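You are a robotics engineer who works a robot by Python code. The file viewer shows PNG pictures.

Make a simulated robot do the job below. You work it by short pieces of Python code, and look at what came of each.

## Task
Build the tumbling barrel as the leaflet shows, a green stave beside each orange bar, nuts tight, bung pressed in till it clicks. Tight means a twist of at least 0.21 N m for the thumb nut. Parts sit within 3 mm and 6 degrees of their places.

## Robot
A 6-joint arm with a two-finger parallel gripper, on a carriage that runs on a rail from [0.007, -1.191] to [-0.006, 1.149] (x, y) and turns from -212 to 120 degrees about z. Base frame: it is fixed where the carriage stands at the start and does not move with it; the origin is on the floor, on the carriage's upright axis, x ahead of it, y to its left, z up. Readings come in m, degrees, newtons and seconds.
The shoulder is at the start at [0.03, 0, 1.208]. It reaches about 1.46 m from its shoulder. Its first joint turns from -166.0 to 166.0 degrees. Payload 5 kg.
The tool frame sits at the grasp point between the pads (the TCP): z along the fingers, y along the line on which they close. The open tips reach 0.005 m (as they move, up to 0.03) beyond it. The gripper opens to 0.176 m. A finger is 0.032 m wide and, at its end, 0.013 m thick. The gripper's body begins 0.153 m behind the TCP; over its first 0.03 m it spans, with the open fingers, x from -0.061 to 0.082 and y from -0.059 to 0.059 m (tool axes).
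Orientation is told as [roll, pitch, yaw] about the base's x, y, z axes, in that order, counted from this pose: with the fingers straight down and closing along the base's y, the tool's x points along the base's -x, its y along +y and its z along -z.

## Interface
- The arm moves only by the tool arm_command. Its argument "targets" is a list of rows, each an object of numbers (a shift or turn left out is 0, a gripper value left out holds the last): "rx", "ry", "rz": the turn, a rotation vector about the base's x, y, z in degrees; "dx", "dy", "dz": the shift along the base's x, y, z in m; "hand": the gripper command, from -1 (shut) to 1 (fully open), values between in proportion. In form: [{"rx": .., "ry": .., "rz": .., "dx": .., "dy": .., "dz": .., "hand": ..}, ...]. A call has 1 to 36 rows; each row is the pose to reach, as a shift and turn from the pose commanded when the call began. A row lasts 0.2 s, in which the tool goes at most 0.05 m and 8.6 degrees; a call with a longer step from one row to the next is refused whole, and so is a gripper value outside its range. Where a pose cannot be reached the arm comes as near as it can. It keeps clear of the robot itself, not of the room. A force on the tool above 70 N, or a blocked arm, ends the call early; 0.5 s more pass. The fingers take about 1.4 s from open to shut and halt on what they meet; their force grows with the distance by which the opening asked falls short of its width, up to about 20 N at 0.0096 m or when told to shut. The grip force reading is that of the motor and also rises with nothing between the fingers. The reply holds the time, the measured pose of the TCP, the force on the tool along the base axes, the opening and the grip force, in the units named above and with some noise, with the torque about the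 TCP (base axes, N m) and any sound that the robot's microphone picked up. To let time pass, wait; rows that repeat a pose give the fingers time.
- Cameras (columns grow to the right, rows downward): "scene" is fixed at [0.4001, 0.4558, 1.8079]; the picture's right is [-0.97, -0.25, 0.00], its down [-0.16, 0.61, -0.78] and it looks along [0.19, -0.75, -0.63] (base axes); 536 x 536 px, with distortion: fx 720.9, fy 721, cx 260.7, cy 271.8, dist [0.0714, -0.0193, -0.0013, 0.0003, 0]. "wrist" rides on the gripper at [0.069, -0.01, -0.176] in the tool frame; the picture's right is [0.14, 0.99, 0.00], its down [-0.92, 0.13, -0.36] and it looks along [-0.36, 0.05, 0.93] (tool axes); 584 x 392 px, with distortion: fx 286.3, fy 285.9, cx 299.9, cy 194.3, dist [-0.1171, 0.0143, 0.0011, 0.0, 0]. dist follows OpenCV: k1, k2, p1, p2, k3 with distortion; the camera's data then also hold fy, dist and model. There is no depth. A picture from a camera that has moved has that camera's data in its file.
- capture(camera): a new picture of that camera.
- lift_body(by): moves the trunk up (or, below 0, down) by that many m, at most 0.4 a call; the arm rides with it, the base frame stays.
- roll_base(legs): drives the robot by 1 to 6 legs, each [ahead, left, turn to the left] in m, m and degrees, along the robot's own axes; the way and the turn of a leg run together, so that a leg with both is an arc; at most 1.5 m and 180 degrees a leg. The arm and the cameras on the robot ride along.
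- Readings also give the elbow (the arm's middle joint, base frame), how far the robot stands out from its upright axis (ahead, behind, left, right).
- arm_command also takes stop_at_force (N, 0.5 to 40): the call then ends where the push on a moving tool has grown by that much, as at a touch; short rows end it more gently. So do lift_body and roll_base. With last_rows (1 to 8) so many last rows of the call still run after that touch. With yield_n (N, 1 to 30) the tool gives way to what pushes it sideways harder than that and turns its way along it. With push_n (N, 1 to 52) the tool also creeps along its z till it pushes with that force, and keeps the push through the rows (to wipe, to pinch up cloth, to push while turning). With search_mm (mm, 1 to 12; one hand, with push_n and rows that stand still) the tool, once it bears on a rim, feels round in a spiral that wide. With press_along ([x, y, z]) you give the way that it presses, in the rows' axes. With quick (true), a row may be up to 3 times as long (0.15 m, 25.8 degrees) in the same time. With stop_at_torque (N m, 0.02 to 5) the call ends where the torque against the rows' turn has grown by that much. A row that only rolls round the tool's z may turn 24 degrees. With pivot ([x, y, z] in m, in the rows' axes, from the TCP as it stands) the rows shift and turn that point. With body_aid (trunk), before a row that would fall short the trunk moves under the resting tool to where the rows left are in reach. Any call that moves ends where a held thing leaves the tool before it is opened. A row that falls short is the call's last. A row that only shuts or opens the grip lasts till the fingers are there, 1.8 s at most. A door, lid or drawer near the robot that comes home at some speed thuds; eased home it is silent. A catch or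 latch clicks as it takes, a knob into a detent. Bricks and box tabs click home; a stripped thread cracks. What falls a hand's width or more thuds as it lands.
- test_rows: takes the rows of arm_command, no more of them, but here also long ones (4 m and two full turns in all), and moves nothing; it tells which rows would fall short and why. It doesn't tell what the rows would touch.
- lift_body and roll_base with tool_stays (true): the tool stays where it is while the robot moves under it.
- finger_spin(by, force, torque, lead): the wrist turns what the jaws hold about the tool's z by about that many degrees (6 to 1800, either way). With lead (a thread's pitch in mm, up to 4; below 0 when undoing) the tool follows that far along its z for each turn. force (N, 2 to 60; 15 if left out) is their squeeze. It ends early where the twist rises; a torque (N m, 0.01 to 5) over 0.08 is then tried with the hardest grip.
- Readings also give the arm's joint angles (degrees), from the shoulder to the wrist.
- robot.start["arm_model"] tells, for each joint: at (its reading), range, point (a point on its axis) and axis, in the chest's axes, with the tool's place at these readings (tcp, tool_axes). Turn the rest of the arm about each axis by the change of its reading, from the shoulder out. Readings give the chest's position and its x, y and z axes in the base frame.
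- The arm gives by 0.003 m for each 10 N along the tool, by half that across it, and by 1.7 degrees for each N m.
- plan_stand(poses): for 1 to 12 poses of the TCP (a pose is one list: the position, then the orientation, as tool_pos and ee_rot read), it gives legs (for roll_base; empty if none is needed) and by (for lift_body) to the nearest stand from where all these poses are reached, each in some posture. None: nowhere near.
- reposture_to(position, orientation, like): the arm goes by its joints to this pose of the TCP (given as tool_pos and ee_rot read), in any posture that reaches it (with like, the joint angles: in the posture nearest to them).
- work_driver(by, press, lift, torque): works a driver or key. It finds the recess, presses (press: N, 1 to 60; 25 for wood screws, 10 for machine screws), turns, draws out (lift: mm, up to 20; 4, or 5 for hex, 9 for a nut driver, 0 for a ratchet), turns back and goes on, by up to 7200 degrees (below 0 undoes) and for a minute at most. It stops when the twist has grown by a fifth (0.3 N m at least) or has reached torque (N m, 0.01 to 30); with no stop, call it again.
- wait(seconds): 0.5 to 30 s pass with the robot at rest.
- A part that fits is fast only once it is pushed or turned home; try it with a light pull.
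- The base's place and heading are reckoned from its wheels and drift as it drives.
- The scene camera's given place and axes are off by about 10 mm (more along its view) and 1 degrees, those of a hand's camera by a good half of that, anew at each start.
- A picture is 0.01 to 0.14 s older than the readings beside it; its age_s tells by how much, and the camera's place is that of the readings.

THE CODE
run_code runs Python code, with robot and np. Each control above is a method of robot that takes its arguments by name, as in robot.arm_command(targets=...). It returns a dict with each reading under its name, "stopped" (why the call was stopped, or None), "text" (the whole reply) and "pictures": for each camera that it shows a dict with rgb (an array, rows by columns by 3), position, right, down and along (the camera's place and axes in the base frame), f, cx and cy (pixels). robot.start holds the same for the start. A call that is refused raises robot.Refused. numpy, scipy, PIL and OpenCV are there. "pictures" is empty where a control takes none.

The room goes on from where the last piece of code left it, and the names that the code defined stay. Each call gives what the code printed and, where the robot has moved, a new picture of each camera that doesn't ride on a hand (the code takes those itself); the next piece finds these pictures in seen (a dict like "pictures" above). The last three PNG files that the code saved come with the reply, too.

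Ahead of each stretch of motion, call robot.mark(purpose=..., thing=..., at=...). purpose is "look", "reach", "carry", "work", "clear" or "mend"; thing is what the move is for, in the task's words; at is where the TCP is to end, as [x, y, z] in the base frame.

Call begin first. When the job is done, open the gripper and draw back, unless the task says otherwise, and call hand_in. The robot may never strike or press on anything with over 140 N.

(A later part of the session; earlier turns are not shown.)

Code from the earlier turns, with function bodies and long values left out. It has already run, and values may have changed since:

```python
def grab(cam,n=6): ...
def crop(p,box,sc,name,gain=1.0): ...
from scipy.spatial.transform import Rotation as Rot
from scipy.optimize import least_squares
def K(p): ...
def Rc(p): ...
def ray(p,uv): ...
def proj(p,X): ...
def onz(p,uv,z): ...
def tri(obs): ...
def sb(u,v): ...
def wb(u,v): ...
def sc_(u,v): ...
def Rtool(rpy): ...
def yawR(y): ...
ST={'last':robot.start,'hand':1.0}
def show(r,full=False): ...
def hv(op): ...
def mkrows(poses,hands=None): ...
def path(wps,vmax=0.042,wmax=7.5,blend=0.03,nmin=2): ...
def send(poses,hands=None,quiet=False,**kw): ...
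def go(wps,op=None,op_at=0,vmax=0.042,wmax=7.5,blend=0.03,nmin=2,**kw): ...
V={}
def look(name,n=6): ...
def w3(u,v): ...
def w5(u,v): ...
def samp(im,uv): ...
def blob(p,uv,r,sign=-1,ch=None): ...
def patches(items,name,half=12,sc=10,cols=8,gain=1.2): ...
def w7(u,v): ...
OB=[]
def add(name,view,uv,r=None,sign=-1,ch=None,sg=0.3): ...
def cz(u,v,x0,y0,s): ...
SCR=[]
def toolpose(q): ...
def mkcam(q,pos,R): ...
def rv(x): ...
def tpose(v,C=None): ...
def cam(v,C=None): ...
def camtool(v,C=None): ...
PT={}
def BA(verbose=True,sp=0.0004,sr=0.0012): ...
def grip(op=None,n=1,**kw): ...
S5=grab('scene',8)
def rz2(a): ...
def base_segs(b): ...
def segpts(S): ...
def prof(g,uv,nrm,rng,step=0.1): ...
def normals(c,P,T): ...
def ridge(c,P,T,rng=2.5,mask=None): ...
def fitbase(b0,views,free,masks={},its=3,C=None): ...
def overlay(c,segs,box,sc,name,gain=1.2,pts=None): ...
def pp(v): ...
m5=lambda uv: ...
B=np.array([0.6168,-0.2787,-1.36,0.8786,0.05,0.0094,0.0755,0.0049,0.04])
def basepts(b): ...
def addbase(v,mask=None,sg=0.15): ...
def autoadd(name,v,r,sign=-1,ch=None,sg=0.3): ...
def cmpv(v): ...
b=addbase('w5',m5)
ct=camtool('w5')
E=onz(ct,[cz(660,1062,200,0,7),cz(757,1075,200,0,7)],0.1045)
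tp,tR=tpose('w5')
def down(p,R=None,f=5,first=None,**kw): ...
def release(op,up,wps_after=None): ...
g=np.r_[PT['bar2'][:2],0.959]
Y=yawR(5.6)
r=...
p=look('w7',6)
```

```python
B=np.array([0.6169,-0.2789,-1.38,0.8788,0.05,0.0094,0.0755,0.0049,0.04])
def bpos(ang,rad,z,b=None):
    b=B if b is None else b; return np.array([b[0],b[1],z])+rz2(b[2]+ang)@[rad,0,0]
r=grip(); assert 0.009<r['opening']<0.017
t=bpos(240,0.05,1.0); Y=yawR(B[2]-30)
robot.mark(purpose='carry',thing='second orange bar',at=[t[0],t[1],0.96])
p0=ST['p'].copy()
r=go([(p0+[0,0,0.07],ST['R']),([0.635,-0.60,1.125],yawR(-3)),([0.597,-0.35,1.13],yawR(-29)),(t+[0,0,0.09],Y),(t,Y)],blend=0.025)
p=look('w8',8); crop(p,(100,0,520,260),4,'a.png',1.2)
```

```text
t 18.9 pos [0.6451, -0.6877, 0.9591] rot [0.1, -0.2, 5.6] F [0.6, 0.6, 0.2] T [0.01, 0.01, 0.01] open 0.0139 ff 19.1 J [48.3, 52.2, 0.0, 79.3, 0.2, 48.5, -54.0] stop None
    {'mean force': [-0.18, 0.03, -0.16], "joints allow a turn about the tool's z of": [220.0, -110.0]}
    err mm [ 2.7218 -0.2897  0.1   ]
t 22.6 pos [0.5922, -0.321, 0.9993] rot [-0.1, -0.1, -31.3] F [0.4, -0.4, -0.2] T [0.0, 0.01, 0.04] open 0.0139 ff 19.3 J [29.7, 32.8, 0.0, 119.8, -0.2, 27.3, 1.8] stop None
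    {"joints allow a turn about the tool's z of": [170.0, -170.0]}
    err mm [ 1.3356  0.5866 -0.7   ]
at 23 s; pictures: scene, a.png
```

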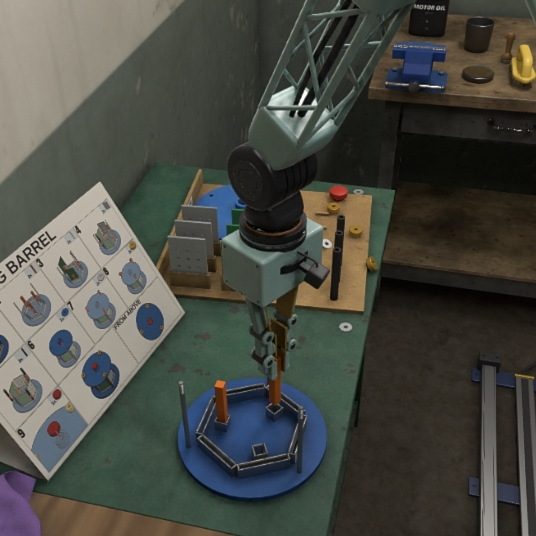

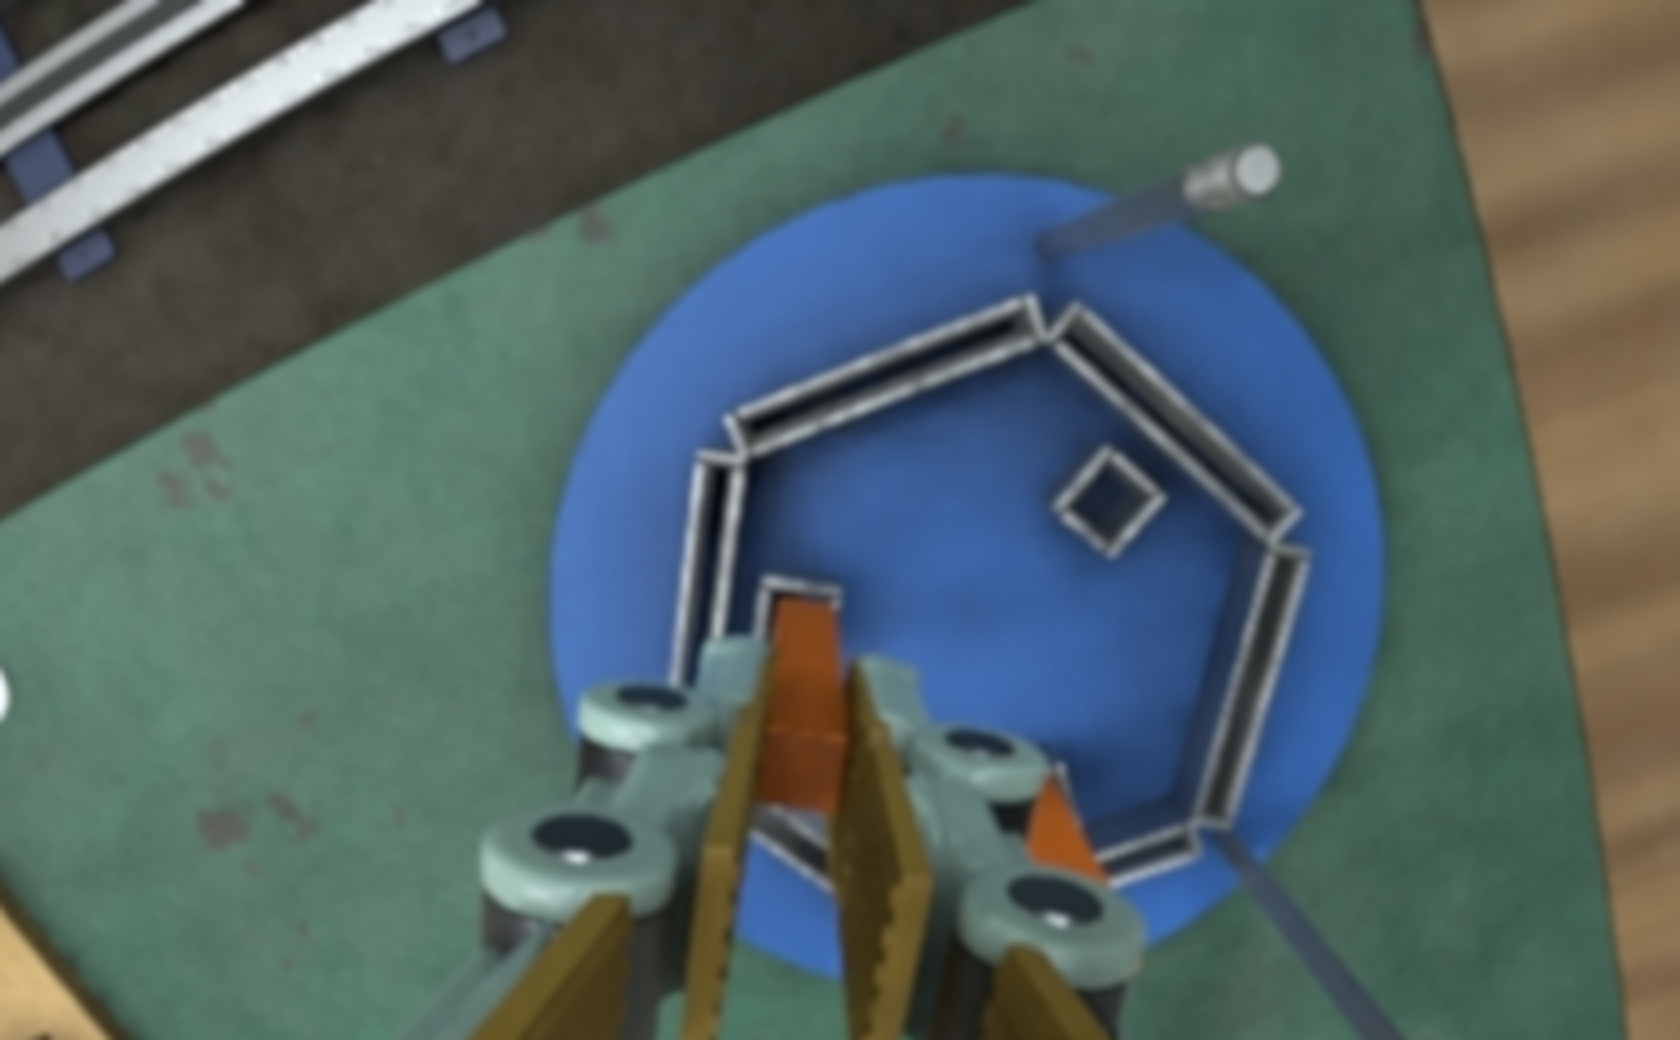

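```python
def edges(c,P,T,ch,sign,rng=3.0):
    uv,n=normals(c,P,T); g=c['f32']@np.array(ch,float)
    t,pr=prof(g,uv,n,rng); d=np.gradient(pr,axis=1)*10
    d=np.abs(d) if sign==0 else d*sign
    i=d.argmax(1); ok=(i>1)&(i<len(t)-2)
    return uv+n*t[i][:,None],n,ok,d.max(1)
def barfit(v,L=0.1045):
    ct=camtool(v); x,y=0.,0.
    for it in range(3):
        segs=[(np.array([x+.007,y-.004,L]),np.array([x+.007,y+.004,L]),0,6),(np.array([x+.007,y-.007,L-.04]),np.array([x+.007,y-.007,L-.005]),0,6),(np.array([x+.007,y+.007,L-.04]),np.array([x+.007,y+.007,L-.005]),0,6)]
        P,T=segpts(segs); q,n,ok,s=edges(ct,P,T,(1,-.3,-.7),0,4)
        f=lambda d:((proj(ct,P+[d[0],d[1],0])-q)*n).sum(1)[ok]
        s_=least_squares(f,[0,0],x_scale=.001); x+=s_.x[0]; y+=s_.x[1]
    return np.array([x,y]),np.abs(s_.fun).max()
print(barfit('w5'),barfit('w8'))
m8=lambda uv:(uv[:,1]<155)|(uv[:,0]>375)
b=addbase('w8',m8); add('rod2','w8',cz(1258,169,100,0,4),8,1)
P=BA(sp=0.001,sr=0.002); b=addbase('w8',m8); cmpv('w8')
def intool(v,X): tp,tR=tpose(v); return tR.T@(np.array(X)-tp)
print('socket in tool',intool('w8',bpos(240,0.05,b[3],b)), 'bar',barfit('w8'))
overlay(cam('w8'),base_segs(b),(230,40,450,230),6,'a.png')
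```

```text
(array([-0.001 , -0.0007]), np.float64(0.21961474507385842)) (array([ 0.0018, -0.0004]), np.float64(0.4070598057728675))
w8 [ 0.6186 -0.2802 -1.3832  0.8792] 0.11004629467193393 105
cost 25.30967024145493 140
he mm [ 1.2547  0.2867 -0.0704] +- [0.4471 0.5982 1.1065] deg [ 0.0852 -0.119  -0.3127] +- [0.1424 0.1226 0.1019]
sc [ -0.2381 -15.1913 -19.8519] [-0.248  -1.0318  0.0425]
g [ 0.0311  0.0569 -0.2218 -0.1627  0.0155] tz {0.045: np.float64(0.0331354266603292), 0.176: np.float64(0.004851699850996291)}
w0 [0.601  0.4165 0.3533] [-0.0162 -0.02   -0.0145]
w1 [0.2932 0.3497 1.5033] [-0.123  -0.0529  0.0441]
w2 [-0.8795 -0.4643  0.7383] [-0.0034  0.0249  0.0106]
w3 [ 0.5958  0.0276 -1.517 ] [ 0.0683  0.0124 -0.0082]
w5 [ 0.4271 -1.0596 -0.6511] [0.0434 0.0391 0.0058]
w8 [-1.2287  0.7838 -0.2761] [ 0.0368 -0.0183 -0.0333]
[('bar1', 'w2', [-0.1, 0.9]), ('tip', 'w2', [0.8, -0.0]), ('tip', 'w2', [0.1, 0.9]), ('tip', 'w1', [-0.5, 1.0])]
w8 [ 0.6174 -0.2793 -1.4413  0.879 ] 0.10326611619746186 105
w8 true-pic [-1.2287  0.7838 -0.2761] [ 0.0368 -0.0183 -0.0333] 
    true-read [-1.1913  0.8858  0.412 ] [ 0.0322 -0.0036 -0.0852] 
    true-cmd (array([ 0.1443,  1.4724, -0.288 ]), array([-0.1052, -0.0369, -0.0053]))
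socket in tool [-0.0011 -0.0013  0.1207] bar (array([ 0.0018, -0.0004]), np.float64(0.4007940598688683))
at 23 s; pictures: a.png
```

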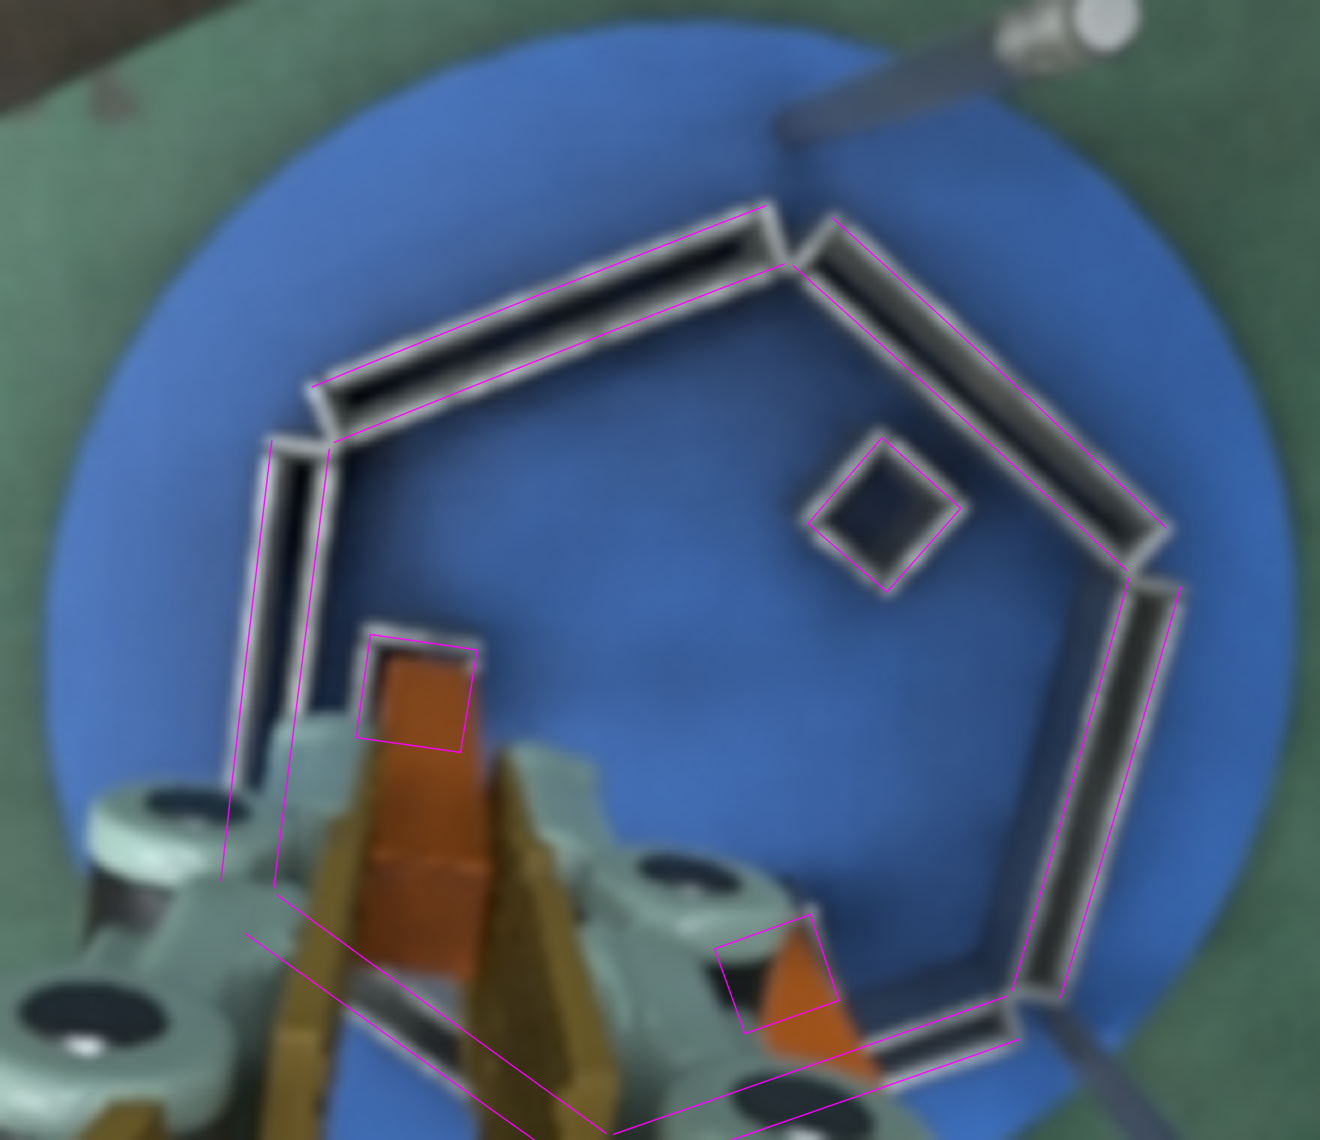

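```python
d=ST['R']@np.array([-0.0029,-0.0009,0]); t=ST['p']+d; t[2]=0.957
r=down(t)
if r['tool_pos'][2]<0.9625:
    robot.mark(purpose='clear',thing='second orange bar',at=[t[0],t[1],1.06])
    release(0.032,0)
    g=np.r_[PT['bar3'][:2],0.959]+[-0.001,0,0]; Y=yawR(5.6)
    robot.mark(purpose='reach',thing='third orange bar',at=g.tolist())
    r=go([([t[0],t[1],1.065],ST['R']),([0.60,-0.42,1.07],yawR(-22)),(g+[0,0.03,0.09],Y),(g+[0,0,0.055],Y),(g,Y)],blend=0.02)
    p=look('w9',6); crop(p,(0,0,584,392),3,'a.png',1.1)
```

```text
t 25.1 pos [0.5938, -0.3241, 0.96] rot [0.0, -0.1, -31.3] F [0.6, 1.3, 1.2] T [0.02, -0.04, -0.01] open 0.0139 ff 19.5 J [29.9, 36.1, 0.0, 120.1, 0.0, 23.7, 1.3] stop stopped in row 9: the force on the tool changed by as much as was asked; the commanded pose now lies on the row's line, as far along as the tool got
    {"joints allow a turn about the tool's z of": [170.0, -170.0], 'stopped in row 9': "the force on the tool changed by as much as was asked; the commanded pose now lies on the row's line, as far along as the tool got"}
    err mm [0. 0. 0.]
t 29.5 pos [0.6469, -0.7419, 0.9594] rot [-0.1, -0.2, 5.7] F [-0.1, 0.0, 0.5] T [-0.04, -0.06, -0.02] open 0.0319 ff 0.0 J [50.3, 55.6, 0.0, 71.2, 0.1, 53.2, -56.1] stop None
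    {"joints allow a turn about the tool's z of": [220.0, -110.0]}
    err mm [0.2088 0.4872 0.4   ]
at 29 s; pictures: scene, a.png
```

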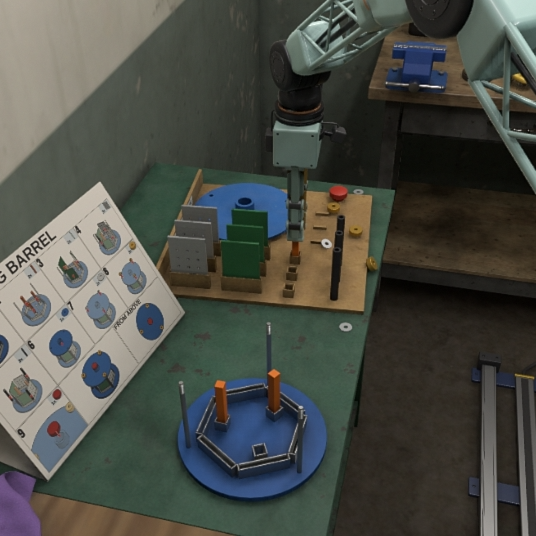

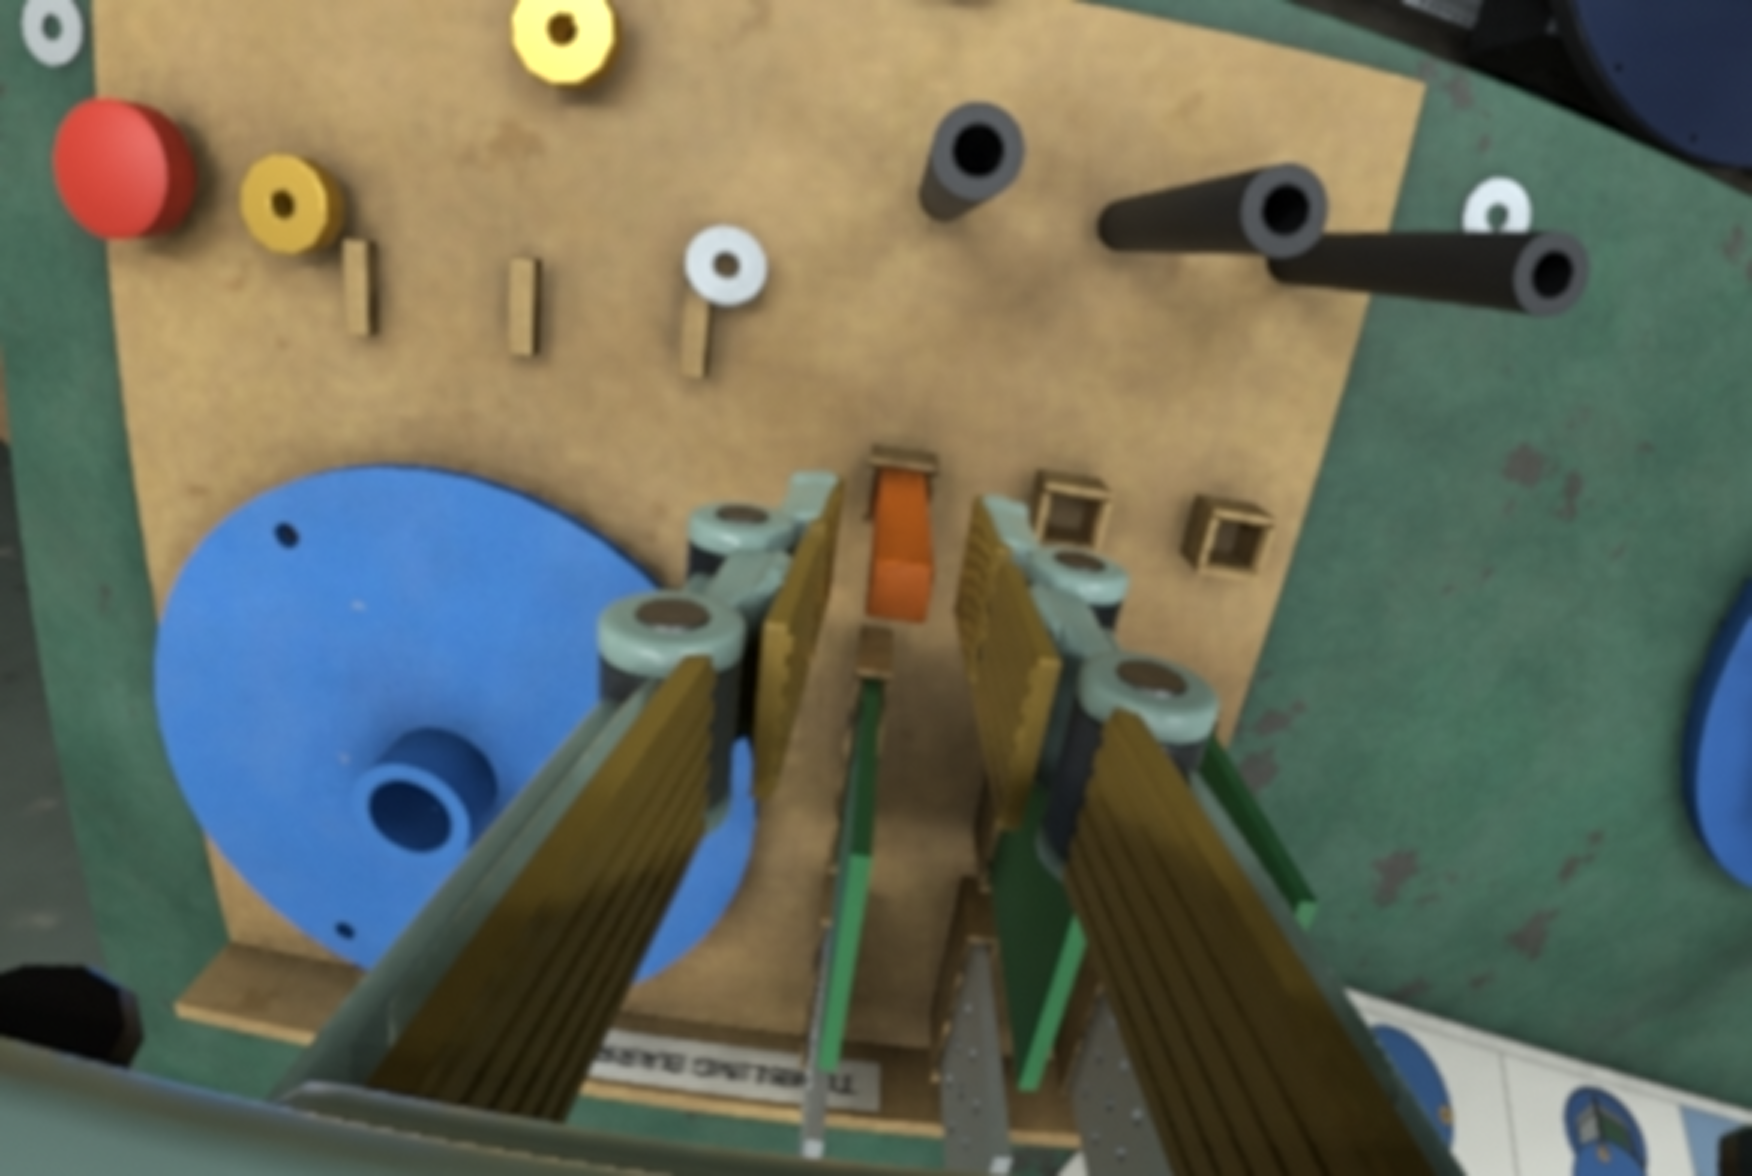

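```python
r=grip(); assert 0.009<r['opening']<0.017
t=bpos(120,0.05,1.0); Y=yawR(B[2]+30)
robot.mark(purpose='carry',thing='third orange bar',at=[t[0],t[1],0.96])
p0=ST['p'].copy()
r=go([(p0+[0,0,0.07],ST['R']),([0.64,-0.65,1.125],yawR(9)),([0.597,-0.27,1.13],yawR(27)),(t+[0,0,0.09],Y),(t,Y)],blend=0.025)
p=look('w10',8)
m10=lambda uv:(uv[:,1]<155)|(uv[:,0]<215)
b=addbase('w10',m10)
print('socket in tool',intool('w10',bpos(120,0.05,b[3],b)), 'bar',barfit('w10'))
overlay(cam('w10'),base_segs(b),(100,0,450,260),4,'a.png')
```

```text
t 30.2 pos [0.6477, -0.7424, 0.9582] rot [-0.1, -0.2, 5.7] F [-0.2, 0.4, 0.2] T [-0.01, -0.01, -0.01] open 0.0139 ff 20.0 J [50.3, 55.5, 0.0, 71.2, 0.1, 53.1, -56.1] stop None
    {'mean force': [0.15, -0.02, 0.06], "joints allow a turn about the tool's z of": [220.0, -110.0]}
    err mm [ 1.0088 -0.0128 -0.8   ]
t 34.5 pos [0.595, -0.2366, 1.0025] rot [-0.1, -0.2, 28.5] F [0.1, 0.3, -0.5] T [-0.04, -0.05, -0.03] open 0.0139 ff 19.5 J [22.7, 30.9, 0.0, 124.1, 0.3, 24.8, -51.5] stop None
    {"joints allow a turn about the tool's z of": [220.0, -120.0]}
    err mm [ 2.0499 -1.5908  2.5   ]
w10 [ 0.6175 -0.2797 -1.4091  0.8797] 0.09814306837711215 97
socket in tool [0.0009 0.0001 0.1226] bar (array([ 0.    , -0.0009]), np.float64(0.3050732720978073))
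at 34 s; pictures: scene, a.png
```

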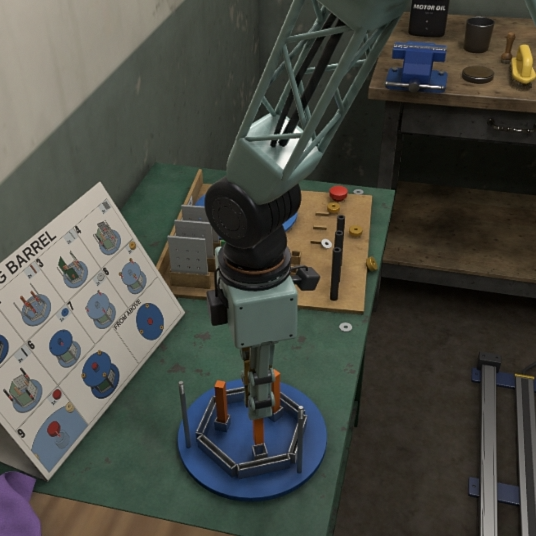

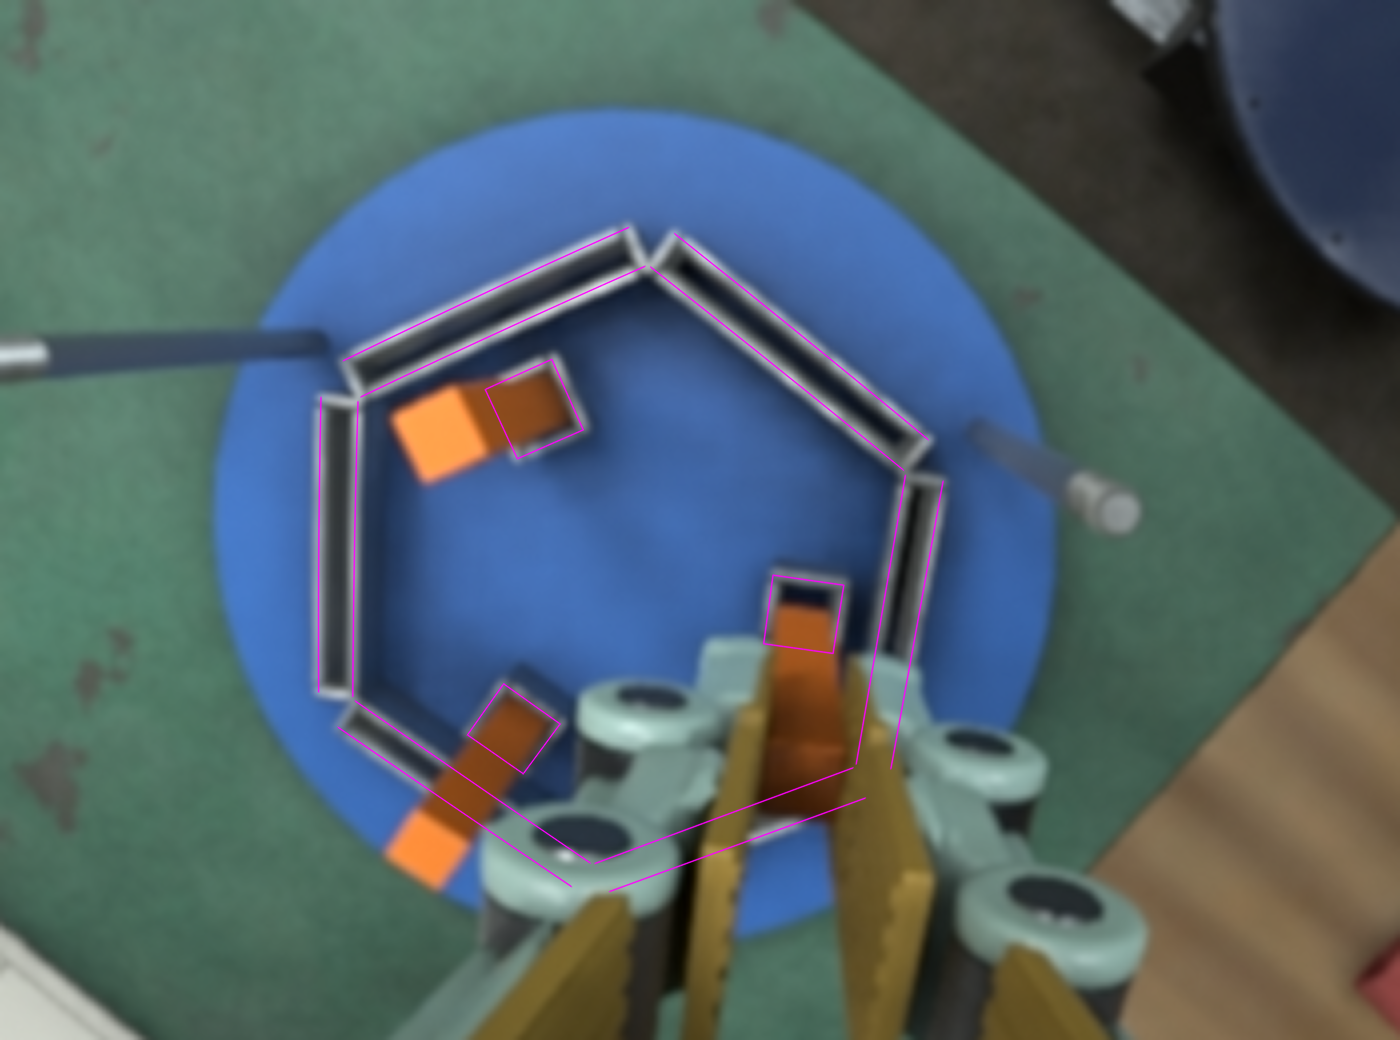

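```python
add('rod2','w10',cz(1119,512,100,0,4),sg=0.5)
for v in ('w7','w9'):
    for n,r_ in (('wash2',6),('nutB',6),('tube1',11),('tube2',11),('tube3',11),('hole1',6),('hole2',5)): autoadd(n,v,r_)
autoadd('nutA','w9',7); autoadd('wash1','w7',5)
add('wash3','w9',w3(52,27),5); add('wash3','S0',sb(1249,220),3)
add('g1n','w2',cz(553,868,230,140,9),sg=.6);add('g1n','S0',sb(654,528),sg=.6);add('g1f','w2',w3(847,897),sg=.6);add('g1f','S0',sb(427,514),sg=.6)
add('y1n','w2',w3(836,963),sg=.6);add('y1n','S0',sb(331,504),sg=.6);add('y1f','w2',w3(817,1098),sg=.6);add('y1f','S0',sb(108,487),sg=.6)
add('g2n','w7',w3(865,849),sg=.6);add('g2n','S0',sb(682,432),sg=.6);add('g2f','w7',w3(832,1066),sg=.6);add('g2f','S0',sb(460,420),sg=.6)
add('g3n','w9',w3(861,855),sg=.6);add('g3n','S0',sb(706,342),sg=.6);add('g3f','w9',w3(829,1070),sg=.6);add('g3f','S0',sb(490,328),sg=.6)
P=BA(sp=0.001,sr=0.002)
for k in ('g1n','g1f','g2n','g2f','g3n','g3f','y1n','y1f','wash3'): print(k,PT[k])
d=ST['R']@np.array([0.0009,0.0008,0]); t=ST['p']+d; t[2]=0.957
r=down(t)
if r['tool_pos'][2]<0.9635:
    robot.mark(purpose='clear',thing='third orange bar',at=[t[0],t[1],1.06])
    release(0.028,0)
    g=(PT['g1n']+PT['g1f'])/2; g[2]=0.992; Y=yawR(5.7)
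    robot.mark(purpose='reach',thing='first green stave',at=g.tolist())
    r=go([([t[0],t[1],1.07],ST['R']),([0.65,-0.40,1.075],yawR(19)),(g+[-0.01,0.03,0.06],Y),(g+[0,0,0.04],Y),(g,Y)],blend=0.02)
    p=look('w11',6); crop(p,(0,0,584,392),3,'a.png',1.1)
```

```text
cost 35.67428506595252 195
he mm [1.3585 0.5807 0.0241] +- [0.4093 0.4845 1.1045] deg [ 0.1552 -0.1716 -0.2951] +- [0.1115 0.1065 0.0907]
sc [ -0.3561 -15.1379 -20.3405] [-0.2888 -1.0676  0.0305]
g [ 0.0311  0.0568 -0.222  -0.1629  0.0155] tz {0.045: np.float64(0.03292786378261433), 0.176: np.float64(0.004846119237543612)}
w0 [0.5485 0.9126 0.6884] [-0.0189 -0.0274 -0.0421]
w1 [0.1708 0.3948 1.6862] [-0.1378 -0.0576  0.0349]
w10 [-0.0052 -0.1403 -0.5505] [ 0.0675 -0.0093 -0.021 ]
w2 [-1.0153 -0.3404  1.2492] [-0.0398  0.0271 -0.0134]
w3 [ 0.5104  0.0312 -1.0046] [ 0.0304  0.0142 -0.0215]
w5 [ 0.4475 -1.2098 -0.3214] [0.0174 0.0321 0.01  ]
w7 [-0.9665  0.13   -0.8192] [0.1861 0.0913 0.1022]
w8 [-1.0918  0.7498  0.1003] [ 0.0042 -0.0292 -0.0432]
w9 [ 1.3382 -0.461  -0.4653] [-0.0771 -0.0608  0.0125]
[('bar1', 'w2', [-0.2, 0.9]), ('tip', 'w2', [0.8, -0.0]), ('tip', 'w2', [0.1, 0.9]), ('tip', 'w1', [-0.5, 0.9])]
g1n [ 0.6947 -0.6276  0.9778]
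g1f [ 0.7683 -0.62    0.977 ]
g2n [ 0.7001 -0.6821  0.9774]
g2f [ 0.7738 -0.6743  0.9767]
g3n [ 0.7057 -0.7367  0.9763]
g3f [ 0.7793 -0.7288  0.9764]
y1n [ 0.7992 -0.6175  0.9771]
y1f [ 0.8724 -0.6099  0.9775]
wash3 [ 0.5616 -1.0348  0.8703]
t 37.0 pos [0.593, -0.2362, 0.9628] rot [-0.1, -0.2, 28.5] F [1.0, 0.1, 0.9] T [0.08, -0.22, 0.03] open 0.0139 ff 19.4 J [22.8, 34.2, 0.0, 125.3, 0.3, 20.3, -51.6] stop stopped in row 9: the force on the tool changed by as much as was asked; the commanded pose now lies on the row's line, as far along as the tool got
    {"joints allow a turn about the tool's z of": [220.0, -120.0], 'stopped in row 9': "the force on the tool changed by as much as was asked; the commanded pose now lies on the row's line, as far along as the tool got"}
    err mm [0. 0. 0.]
t 41.3 pos [0.7314, -0.6255, 0.9924] rot [0.1, 0.2, 5.7] F [0.3, -0.4, 0.0] T [-0.01, 0.02, -0.01] open 0.0279 ff 0.0 J [41.7, 51.8, 0.0, 75.4, -0.1, 52.9, -47.4] stop None
    {"joints allow a turn about the tool's z of": [220.0, -120.0]}
    err mm [-0.0932 -1.6881  0.4   ]
at 41 s; pictures: scene, a.png
```

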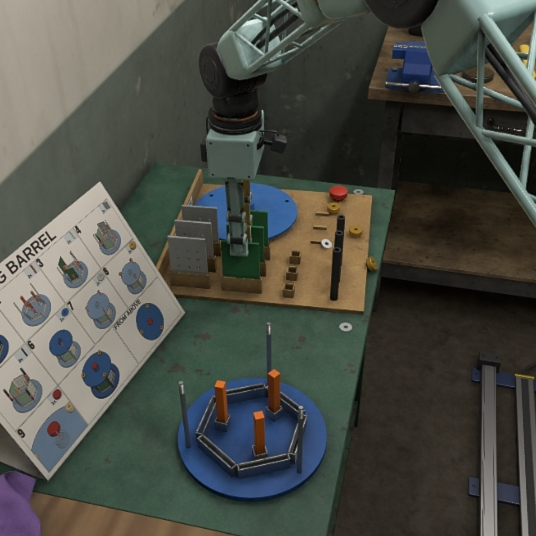

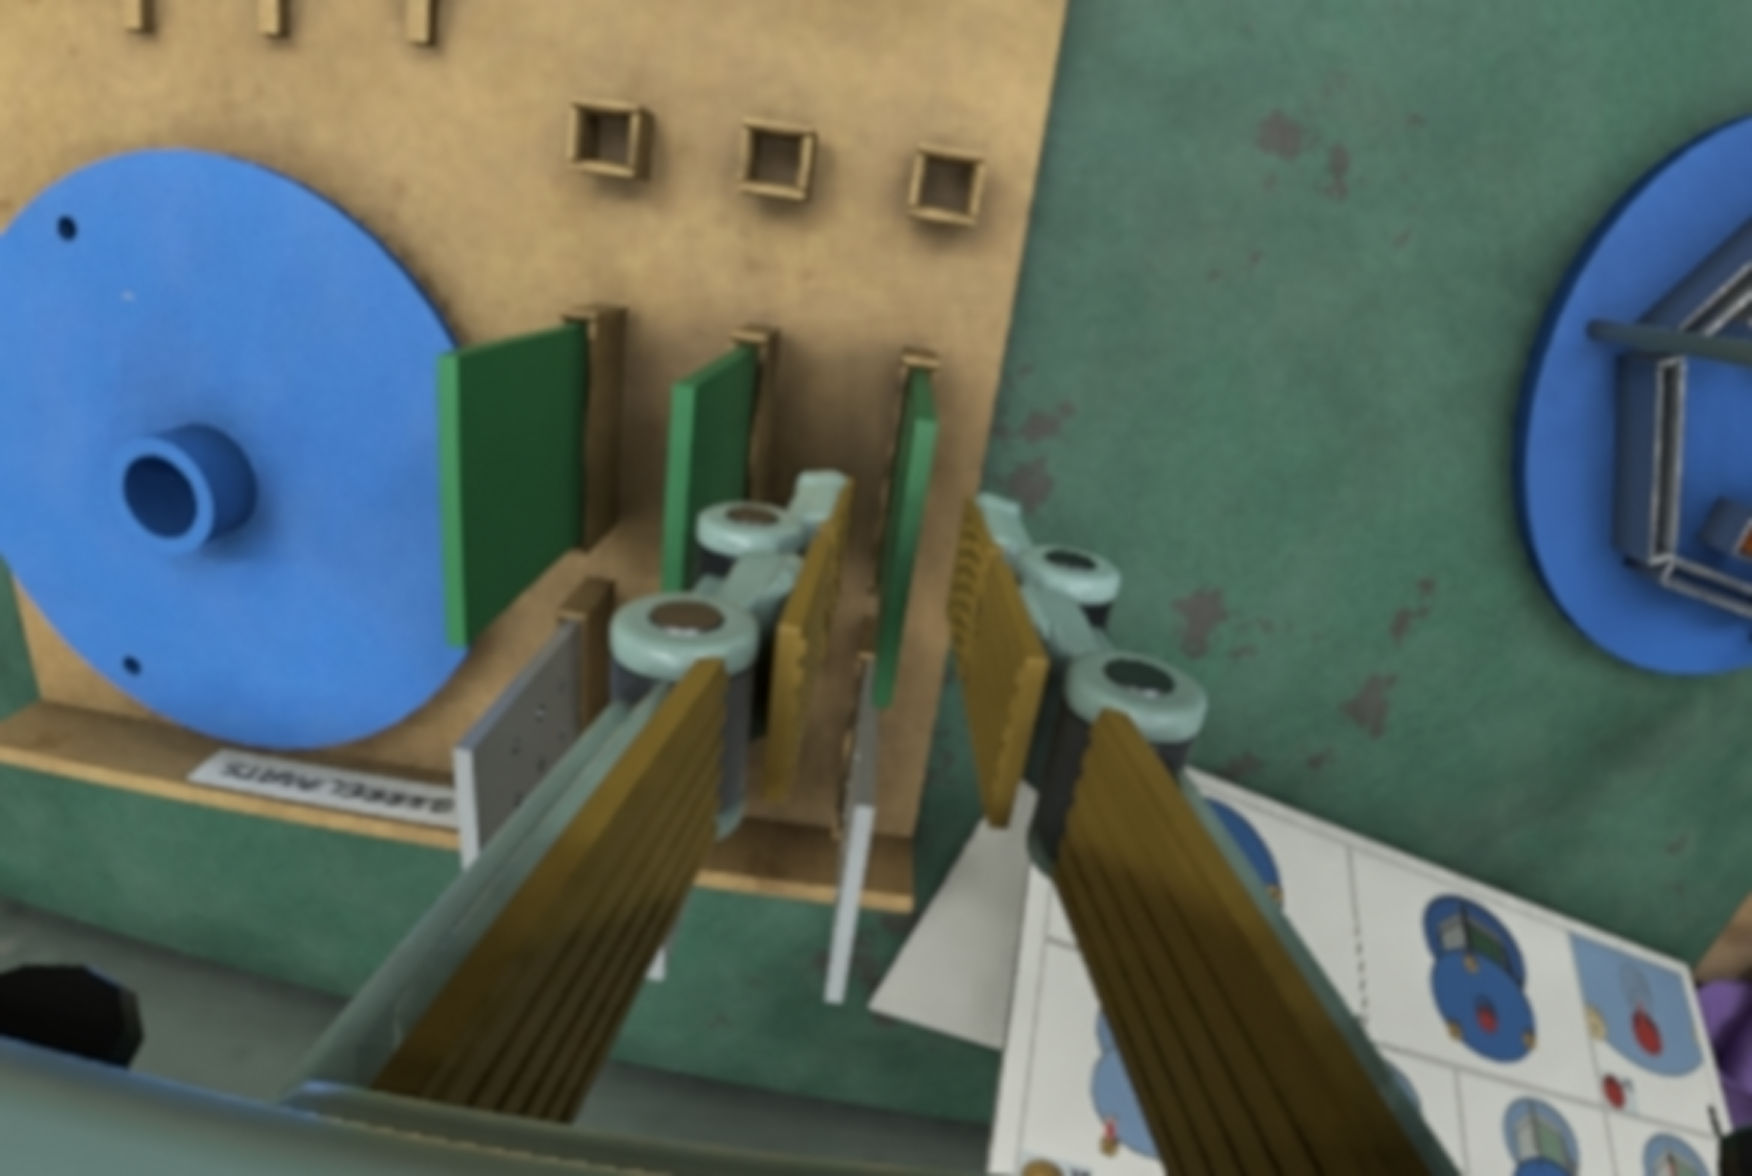

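```python
ct=camtool('w11'); print(onz(ct,[w3(925,420),w3(884,706)],0.0155))
S11=grab('scene',8); V['S11']=S11; cs=cam('S11')
B=np.array([0.6174,-0.2793,-1.41,0.879,0.05,0.0094,0.0755,0.0049,0.04])
def boxsegs(c,yaw,hx,hy,z0,z1):
    R=rz2(yaw); q=[np.r_[c[:2],0]+R@[i*hx,j*hy,0] for i,j in ((-1,-1),(1,-1),(1,1),(-1,1))]
    return [(q[i]+[0,0,z1],q[(i+1)%4]+[0,0,z1]) for i in range(4)]+[(a+[0,0,z0],a+[0,0,z1]) for a in q]
sg=sum([boxsegs(bpos(a,0.05,0),B[2]+a,.007,.007,0.879,0.9565) for a in (0,120,240)],[])
overlay(cs,sg,(195,355,315,480),10,'a.png',1.4)
```

```text
[[ 0.0355  0.0002  0.0155]
 [-0.0378  0.0011  0.0155]]
at 41 s; pictures: a.png
```

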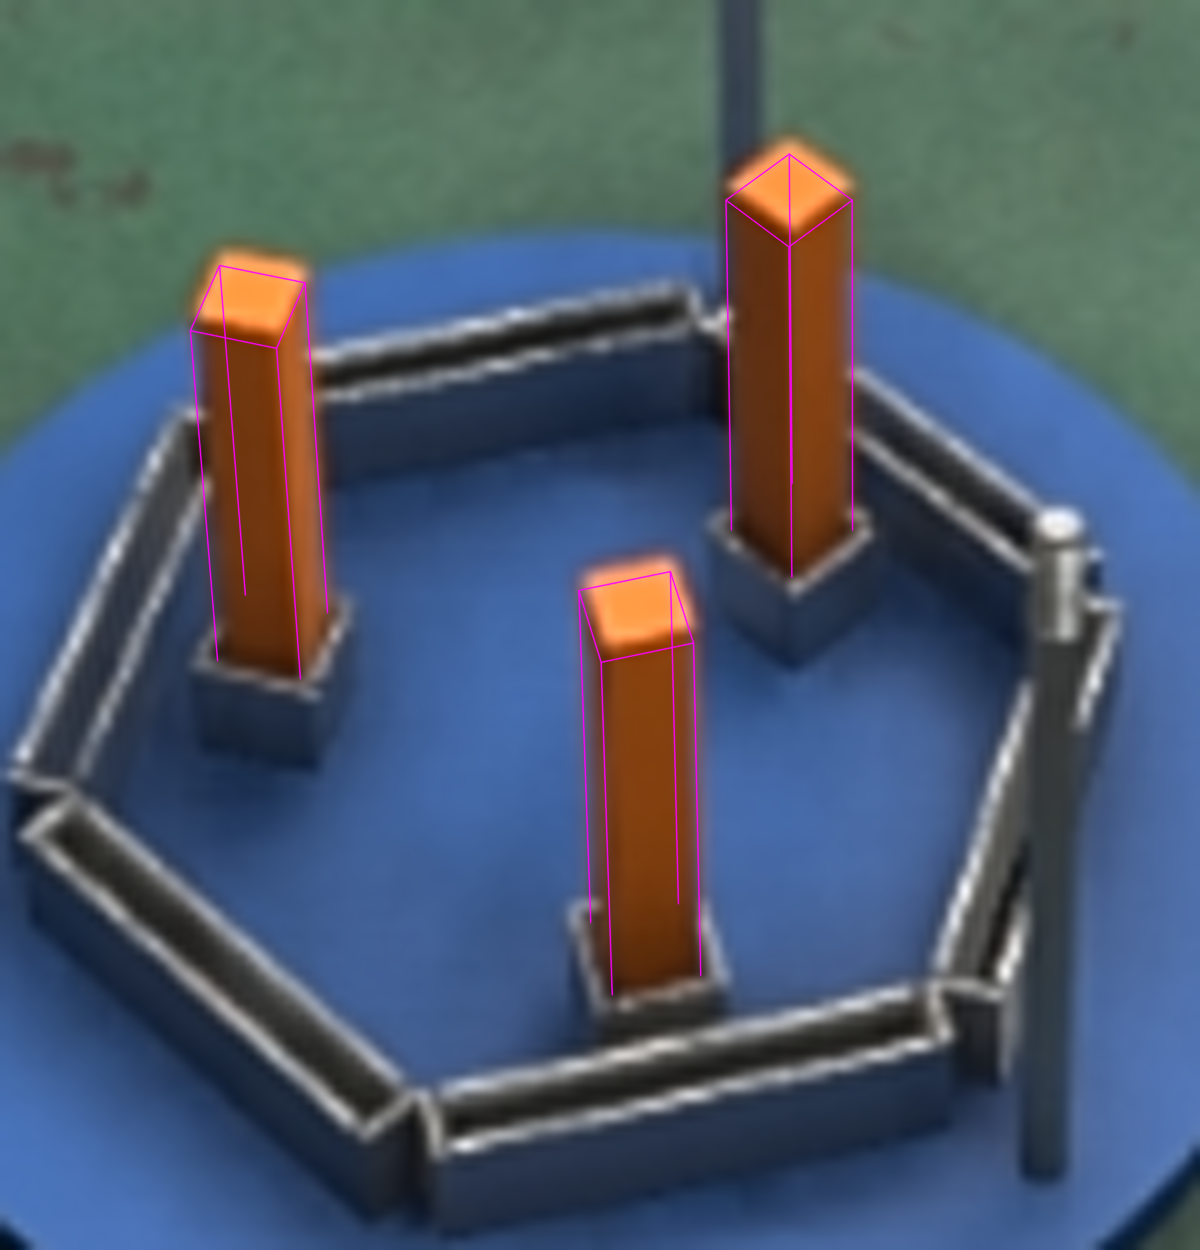

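```python
c10=cam('w10')
a=blob(V['w10'],cz(440,434,100,0,4),14,1,(1,.5,-.5)); b_=blob(S11,cz(790,186,195,355,10),6,1,(1,.5,0)); print(tri([(c10,a),(cs,b_)]),bpos(240,.05,0))
a=blob(V['w10'],cz(430,848,100,0,4),12,1,(1,.5,-.5)); b_=blob(S11,cz(251,290,195,355,10),6,1,(1,.5,0)); print(tri([(c10,a),(cs,b_)]),bpos(0,.05,0))
def circ(c,r,n=72,N=(0,0,1),a0=0,a1=360):
    N=np.array(N,float);N/=np.linalg.norm(N); u=np.cross([0,1,0],N);u/=np.linalg.norm(u); w=np.cross(N,u); a=np.radians(np.linspace(a0,a1,n,endpoint=False))
    return np.array(c)+r*(np.cos(a)[:,None]*u+np.sin(a)[:,None]*w), -np.sin(a)[:,None]*u+np.cos(a)[:,None]*w
x=np.array([B[0],B[1],0.857,0.125]); vs=['w1','w5','w8','w10']
for it in range(3):
    P_,T_=circ(x[:3],x[3],120); M={}
    for v in vs:
        c=cam(v); q,n,ok,s=edges(c,P_,T_,(0,-1,1),0,4); ok&=(s>8)&(q[:,1]>4)&((q[:,1]<150)|(v=='w1')); M[v]=(c,q,n,ok)
    f=lambda x:np.concatenate([((proj(M[v][0],circ(x[:3],x[3],120)[0])-M[v][1])*M[v][2]).sum(1)[M[v][3]] for v in vs])
    s_=least_squares(f,x,loss='soft_l1',f_scale=.3,x_scale=.001); x=s_.x
print('plate',x,np.median(np.abs(s_.fun)))
print([PT[k] for k in ('rod1','rod2','rod3','tube1','tube2','tube3','wash1','corner','nutA','nutB','hole1','hole2')])
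```

```text
(array([ 0.591 , -0.3222,  0.9596]), [0.0, 0.0]) [ 0.5913 -0.322   0.    ]
(array([ 0.6667, -0.2809,  0.9593]), [0.0, 0.0]) [ 0.6674 -0.2805  0.    ]
plate [ 0.6176 -0.2796  0.8583  0.1204] 0.09638891333299028
[array([ 0.7084, -0.2302,  1.0057]), array([ 0.5287, -0.2253,  1.0058]), array([ 0.6149, -0.384 ,  1.0047]), array([ 0.5478, -0.6411,  0.9773]), array([ 0.5531, -0.6957,  0.9771]), array([ 0.5582, -0.7505,  0.9771]), array([ 0.5128, -0.5732,  0.8494]), array([ 0.4855, -0.6172,  0.8573]), array([ 0.5394, -0.8664,  0.8714]), array([ 0.6029, -0.9474,  0.8713]), array([ 0.7125, -0.945 ,  0.8703]), array([ 0.8926, -0.9281,  0.8705])]
at 41 s; pictures: none, as the robot has not moved
```

```python
def carry_stave(ang,yaw,name):
    r=grip(); assert 0.002<r['opening']<0.008
    t=bpos(ang,0.0755,1.027); Y=yawR(yaw); p0=ST['p'].copy(); y0=5.7
    robot.mark(purpose='carry',thing=name,at=[t[0],t[1],0.994])
    u=t-p0; u[2]=0; u/=np.linalg.norm(u)
    a=p0+u*0.08; a[2]=1.165; b_=t-u*0.02; b_[2]=1.175
    return go([(p0+[0,0,0.07],ST['R']),(a,yawR(y0+0.25*(yaw-y0))),(b_,Y),(t+[0,0,0.12],Y),(t,Y)],blend=0.025)
r=carry_stave(240,B[2]-30,'first green stave')
p=look('w12',8)
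b=addbase('w12',lambda uv:(uv[:,1]<150)|(uv[:,0]>385))
overlay(cam('w12'),base_segs(b),(200,30,500,260),5,'a.png')
```

```text
t 42.1 pos [0.7316, -0.6256, 0.9923] rot [0.1, 0.2, 5.7] F [-0.6, 0.2, 0.2] T [-0.04, -0.03, -0.06] open 0.005 ff 17.6 J [41.7, 51.8, 0.0, 75.4, -0.1, 52.9, -47.3] stop None
    {'mean force': [-0.04, 0.16, 0.04], "joints allow a turn about the tool's z of": [220.0, -120.0]}
    err mm [ 0.1068 -1.7881  0.3   ]
t 45.8 pos [0.5769, -0.3438, 1.0254] rot [-0.1, 0.0, -31.4] F [-0.1, 0.0, -3.7] T [-0.01, 0.0, 0.01] open 0.005 ff 17.9 J [32.2, 30.8, 0.0, 118.9, 0.1, 30.4, -0.7] stop None
    {"joints allow a turn about the tool's z of": [170.0, -170.0]}
    err mm [-1.1525 -0.0638 -1.6   ]
w12 [ 0.6188 -0.2787 -1.6153  0.8785] 0.09726608760140773 73
at 46 s; pictures: scene, a.png
```

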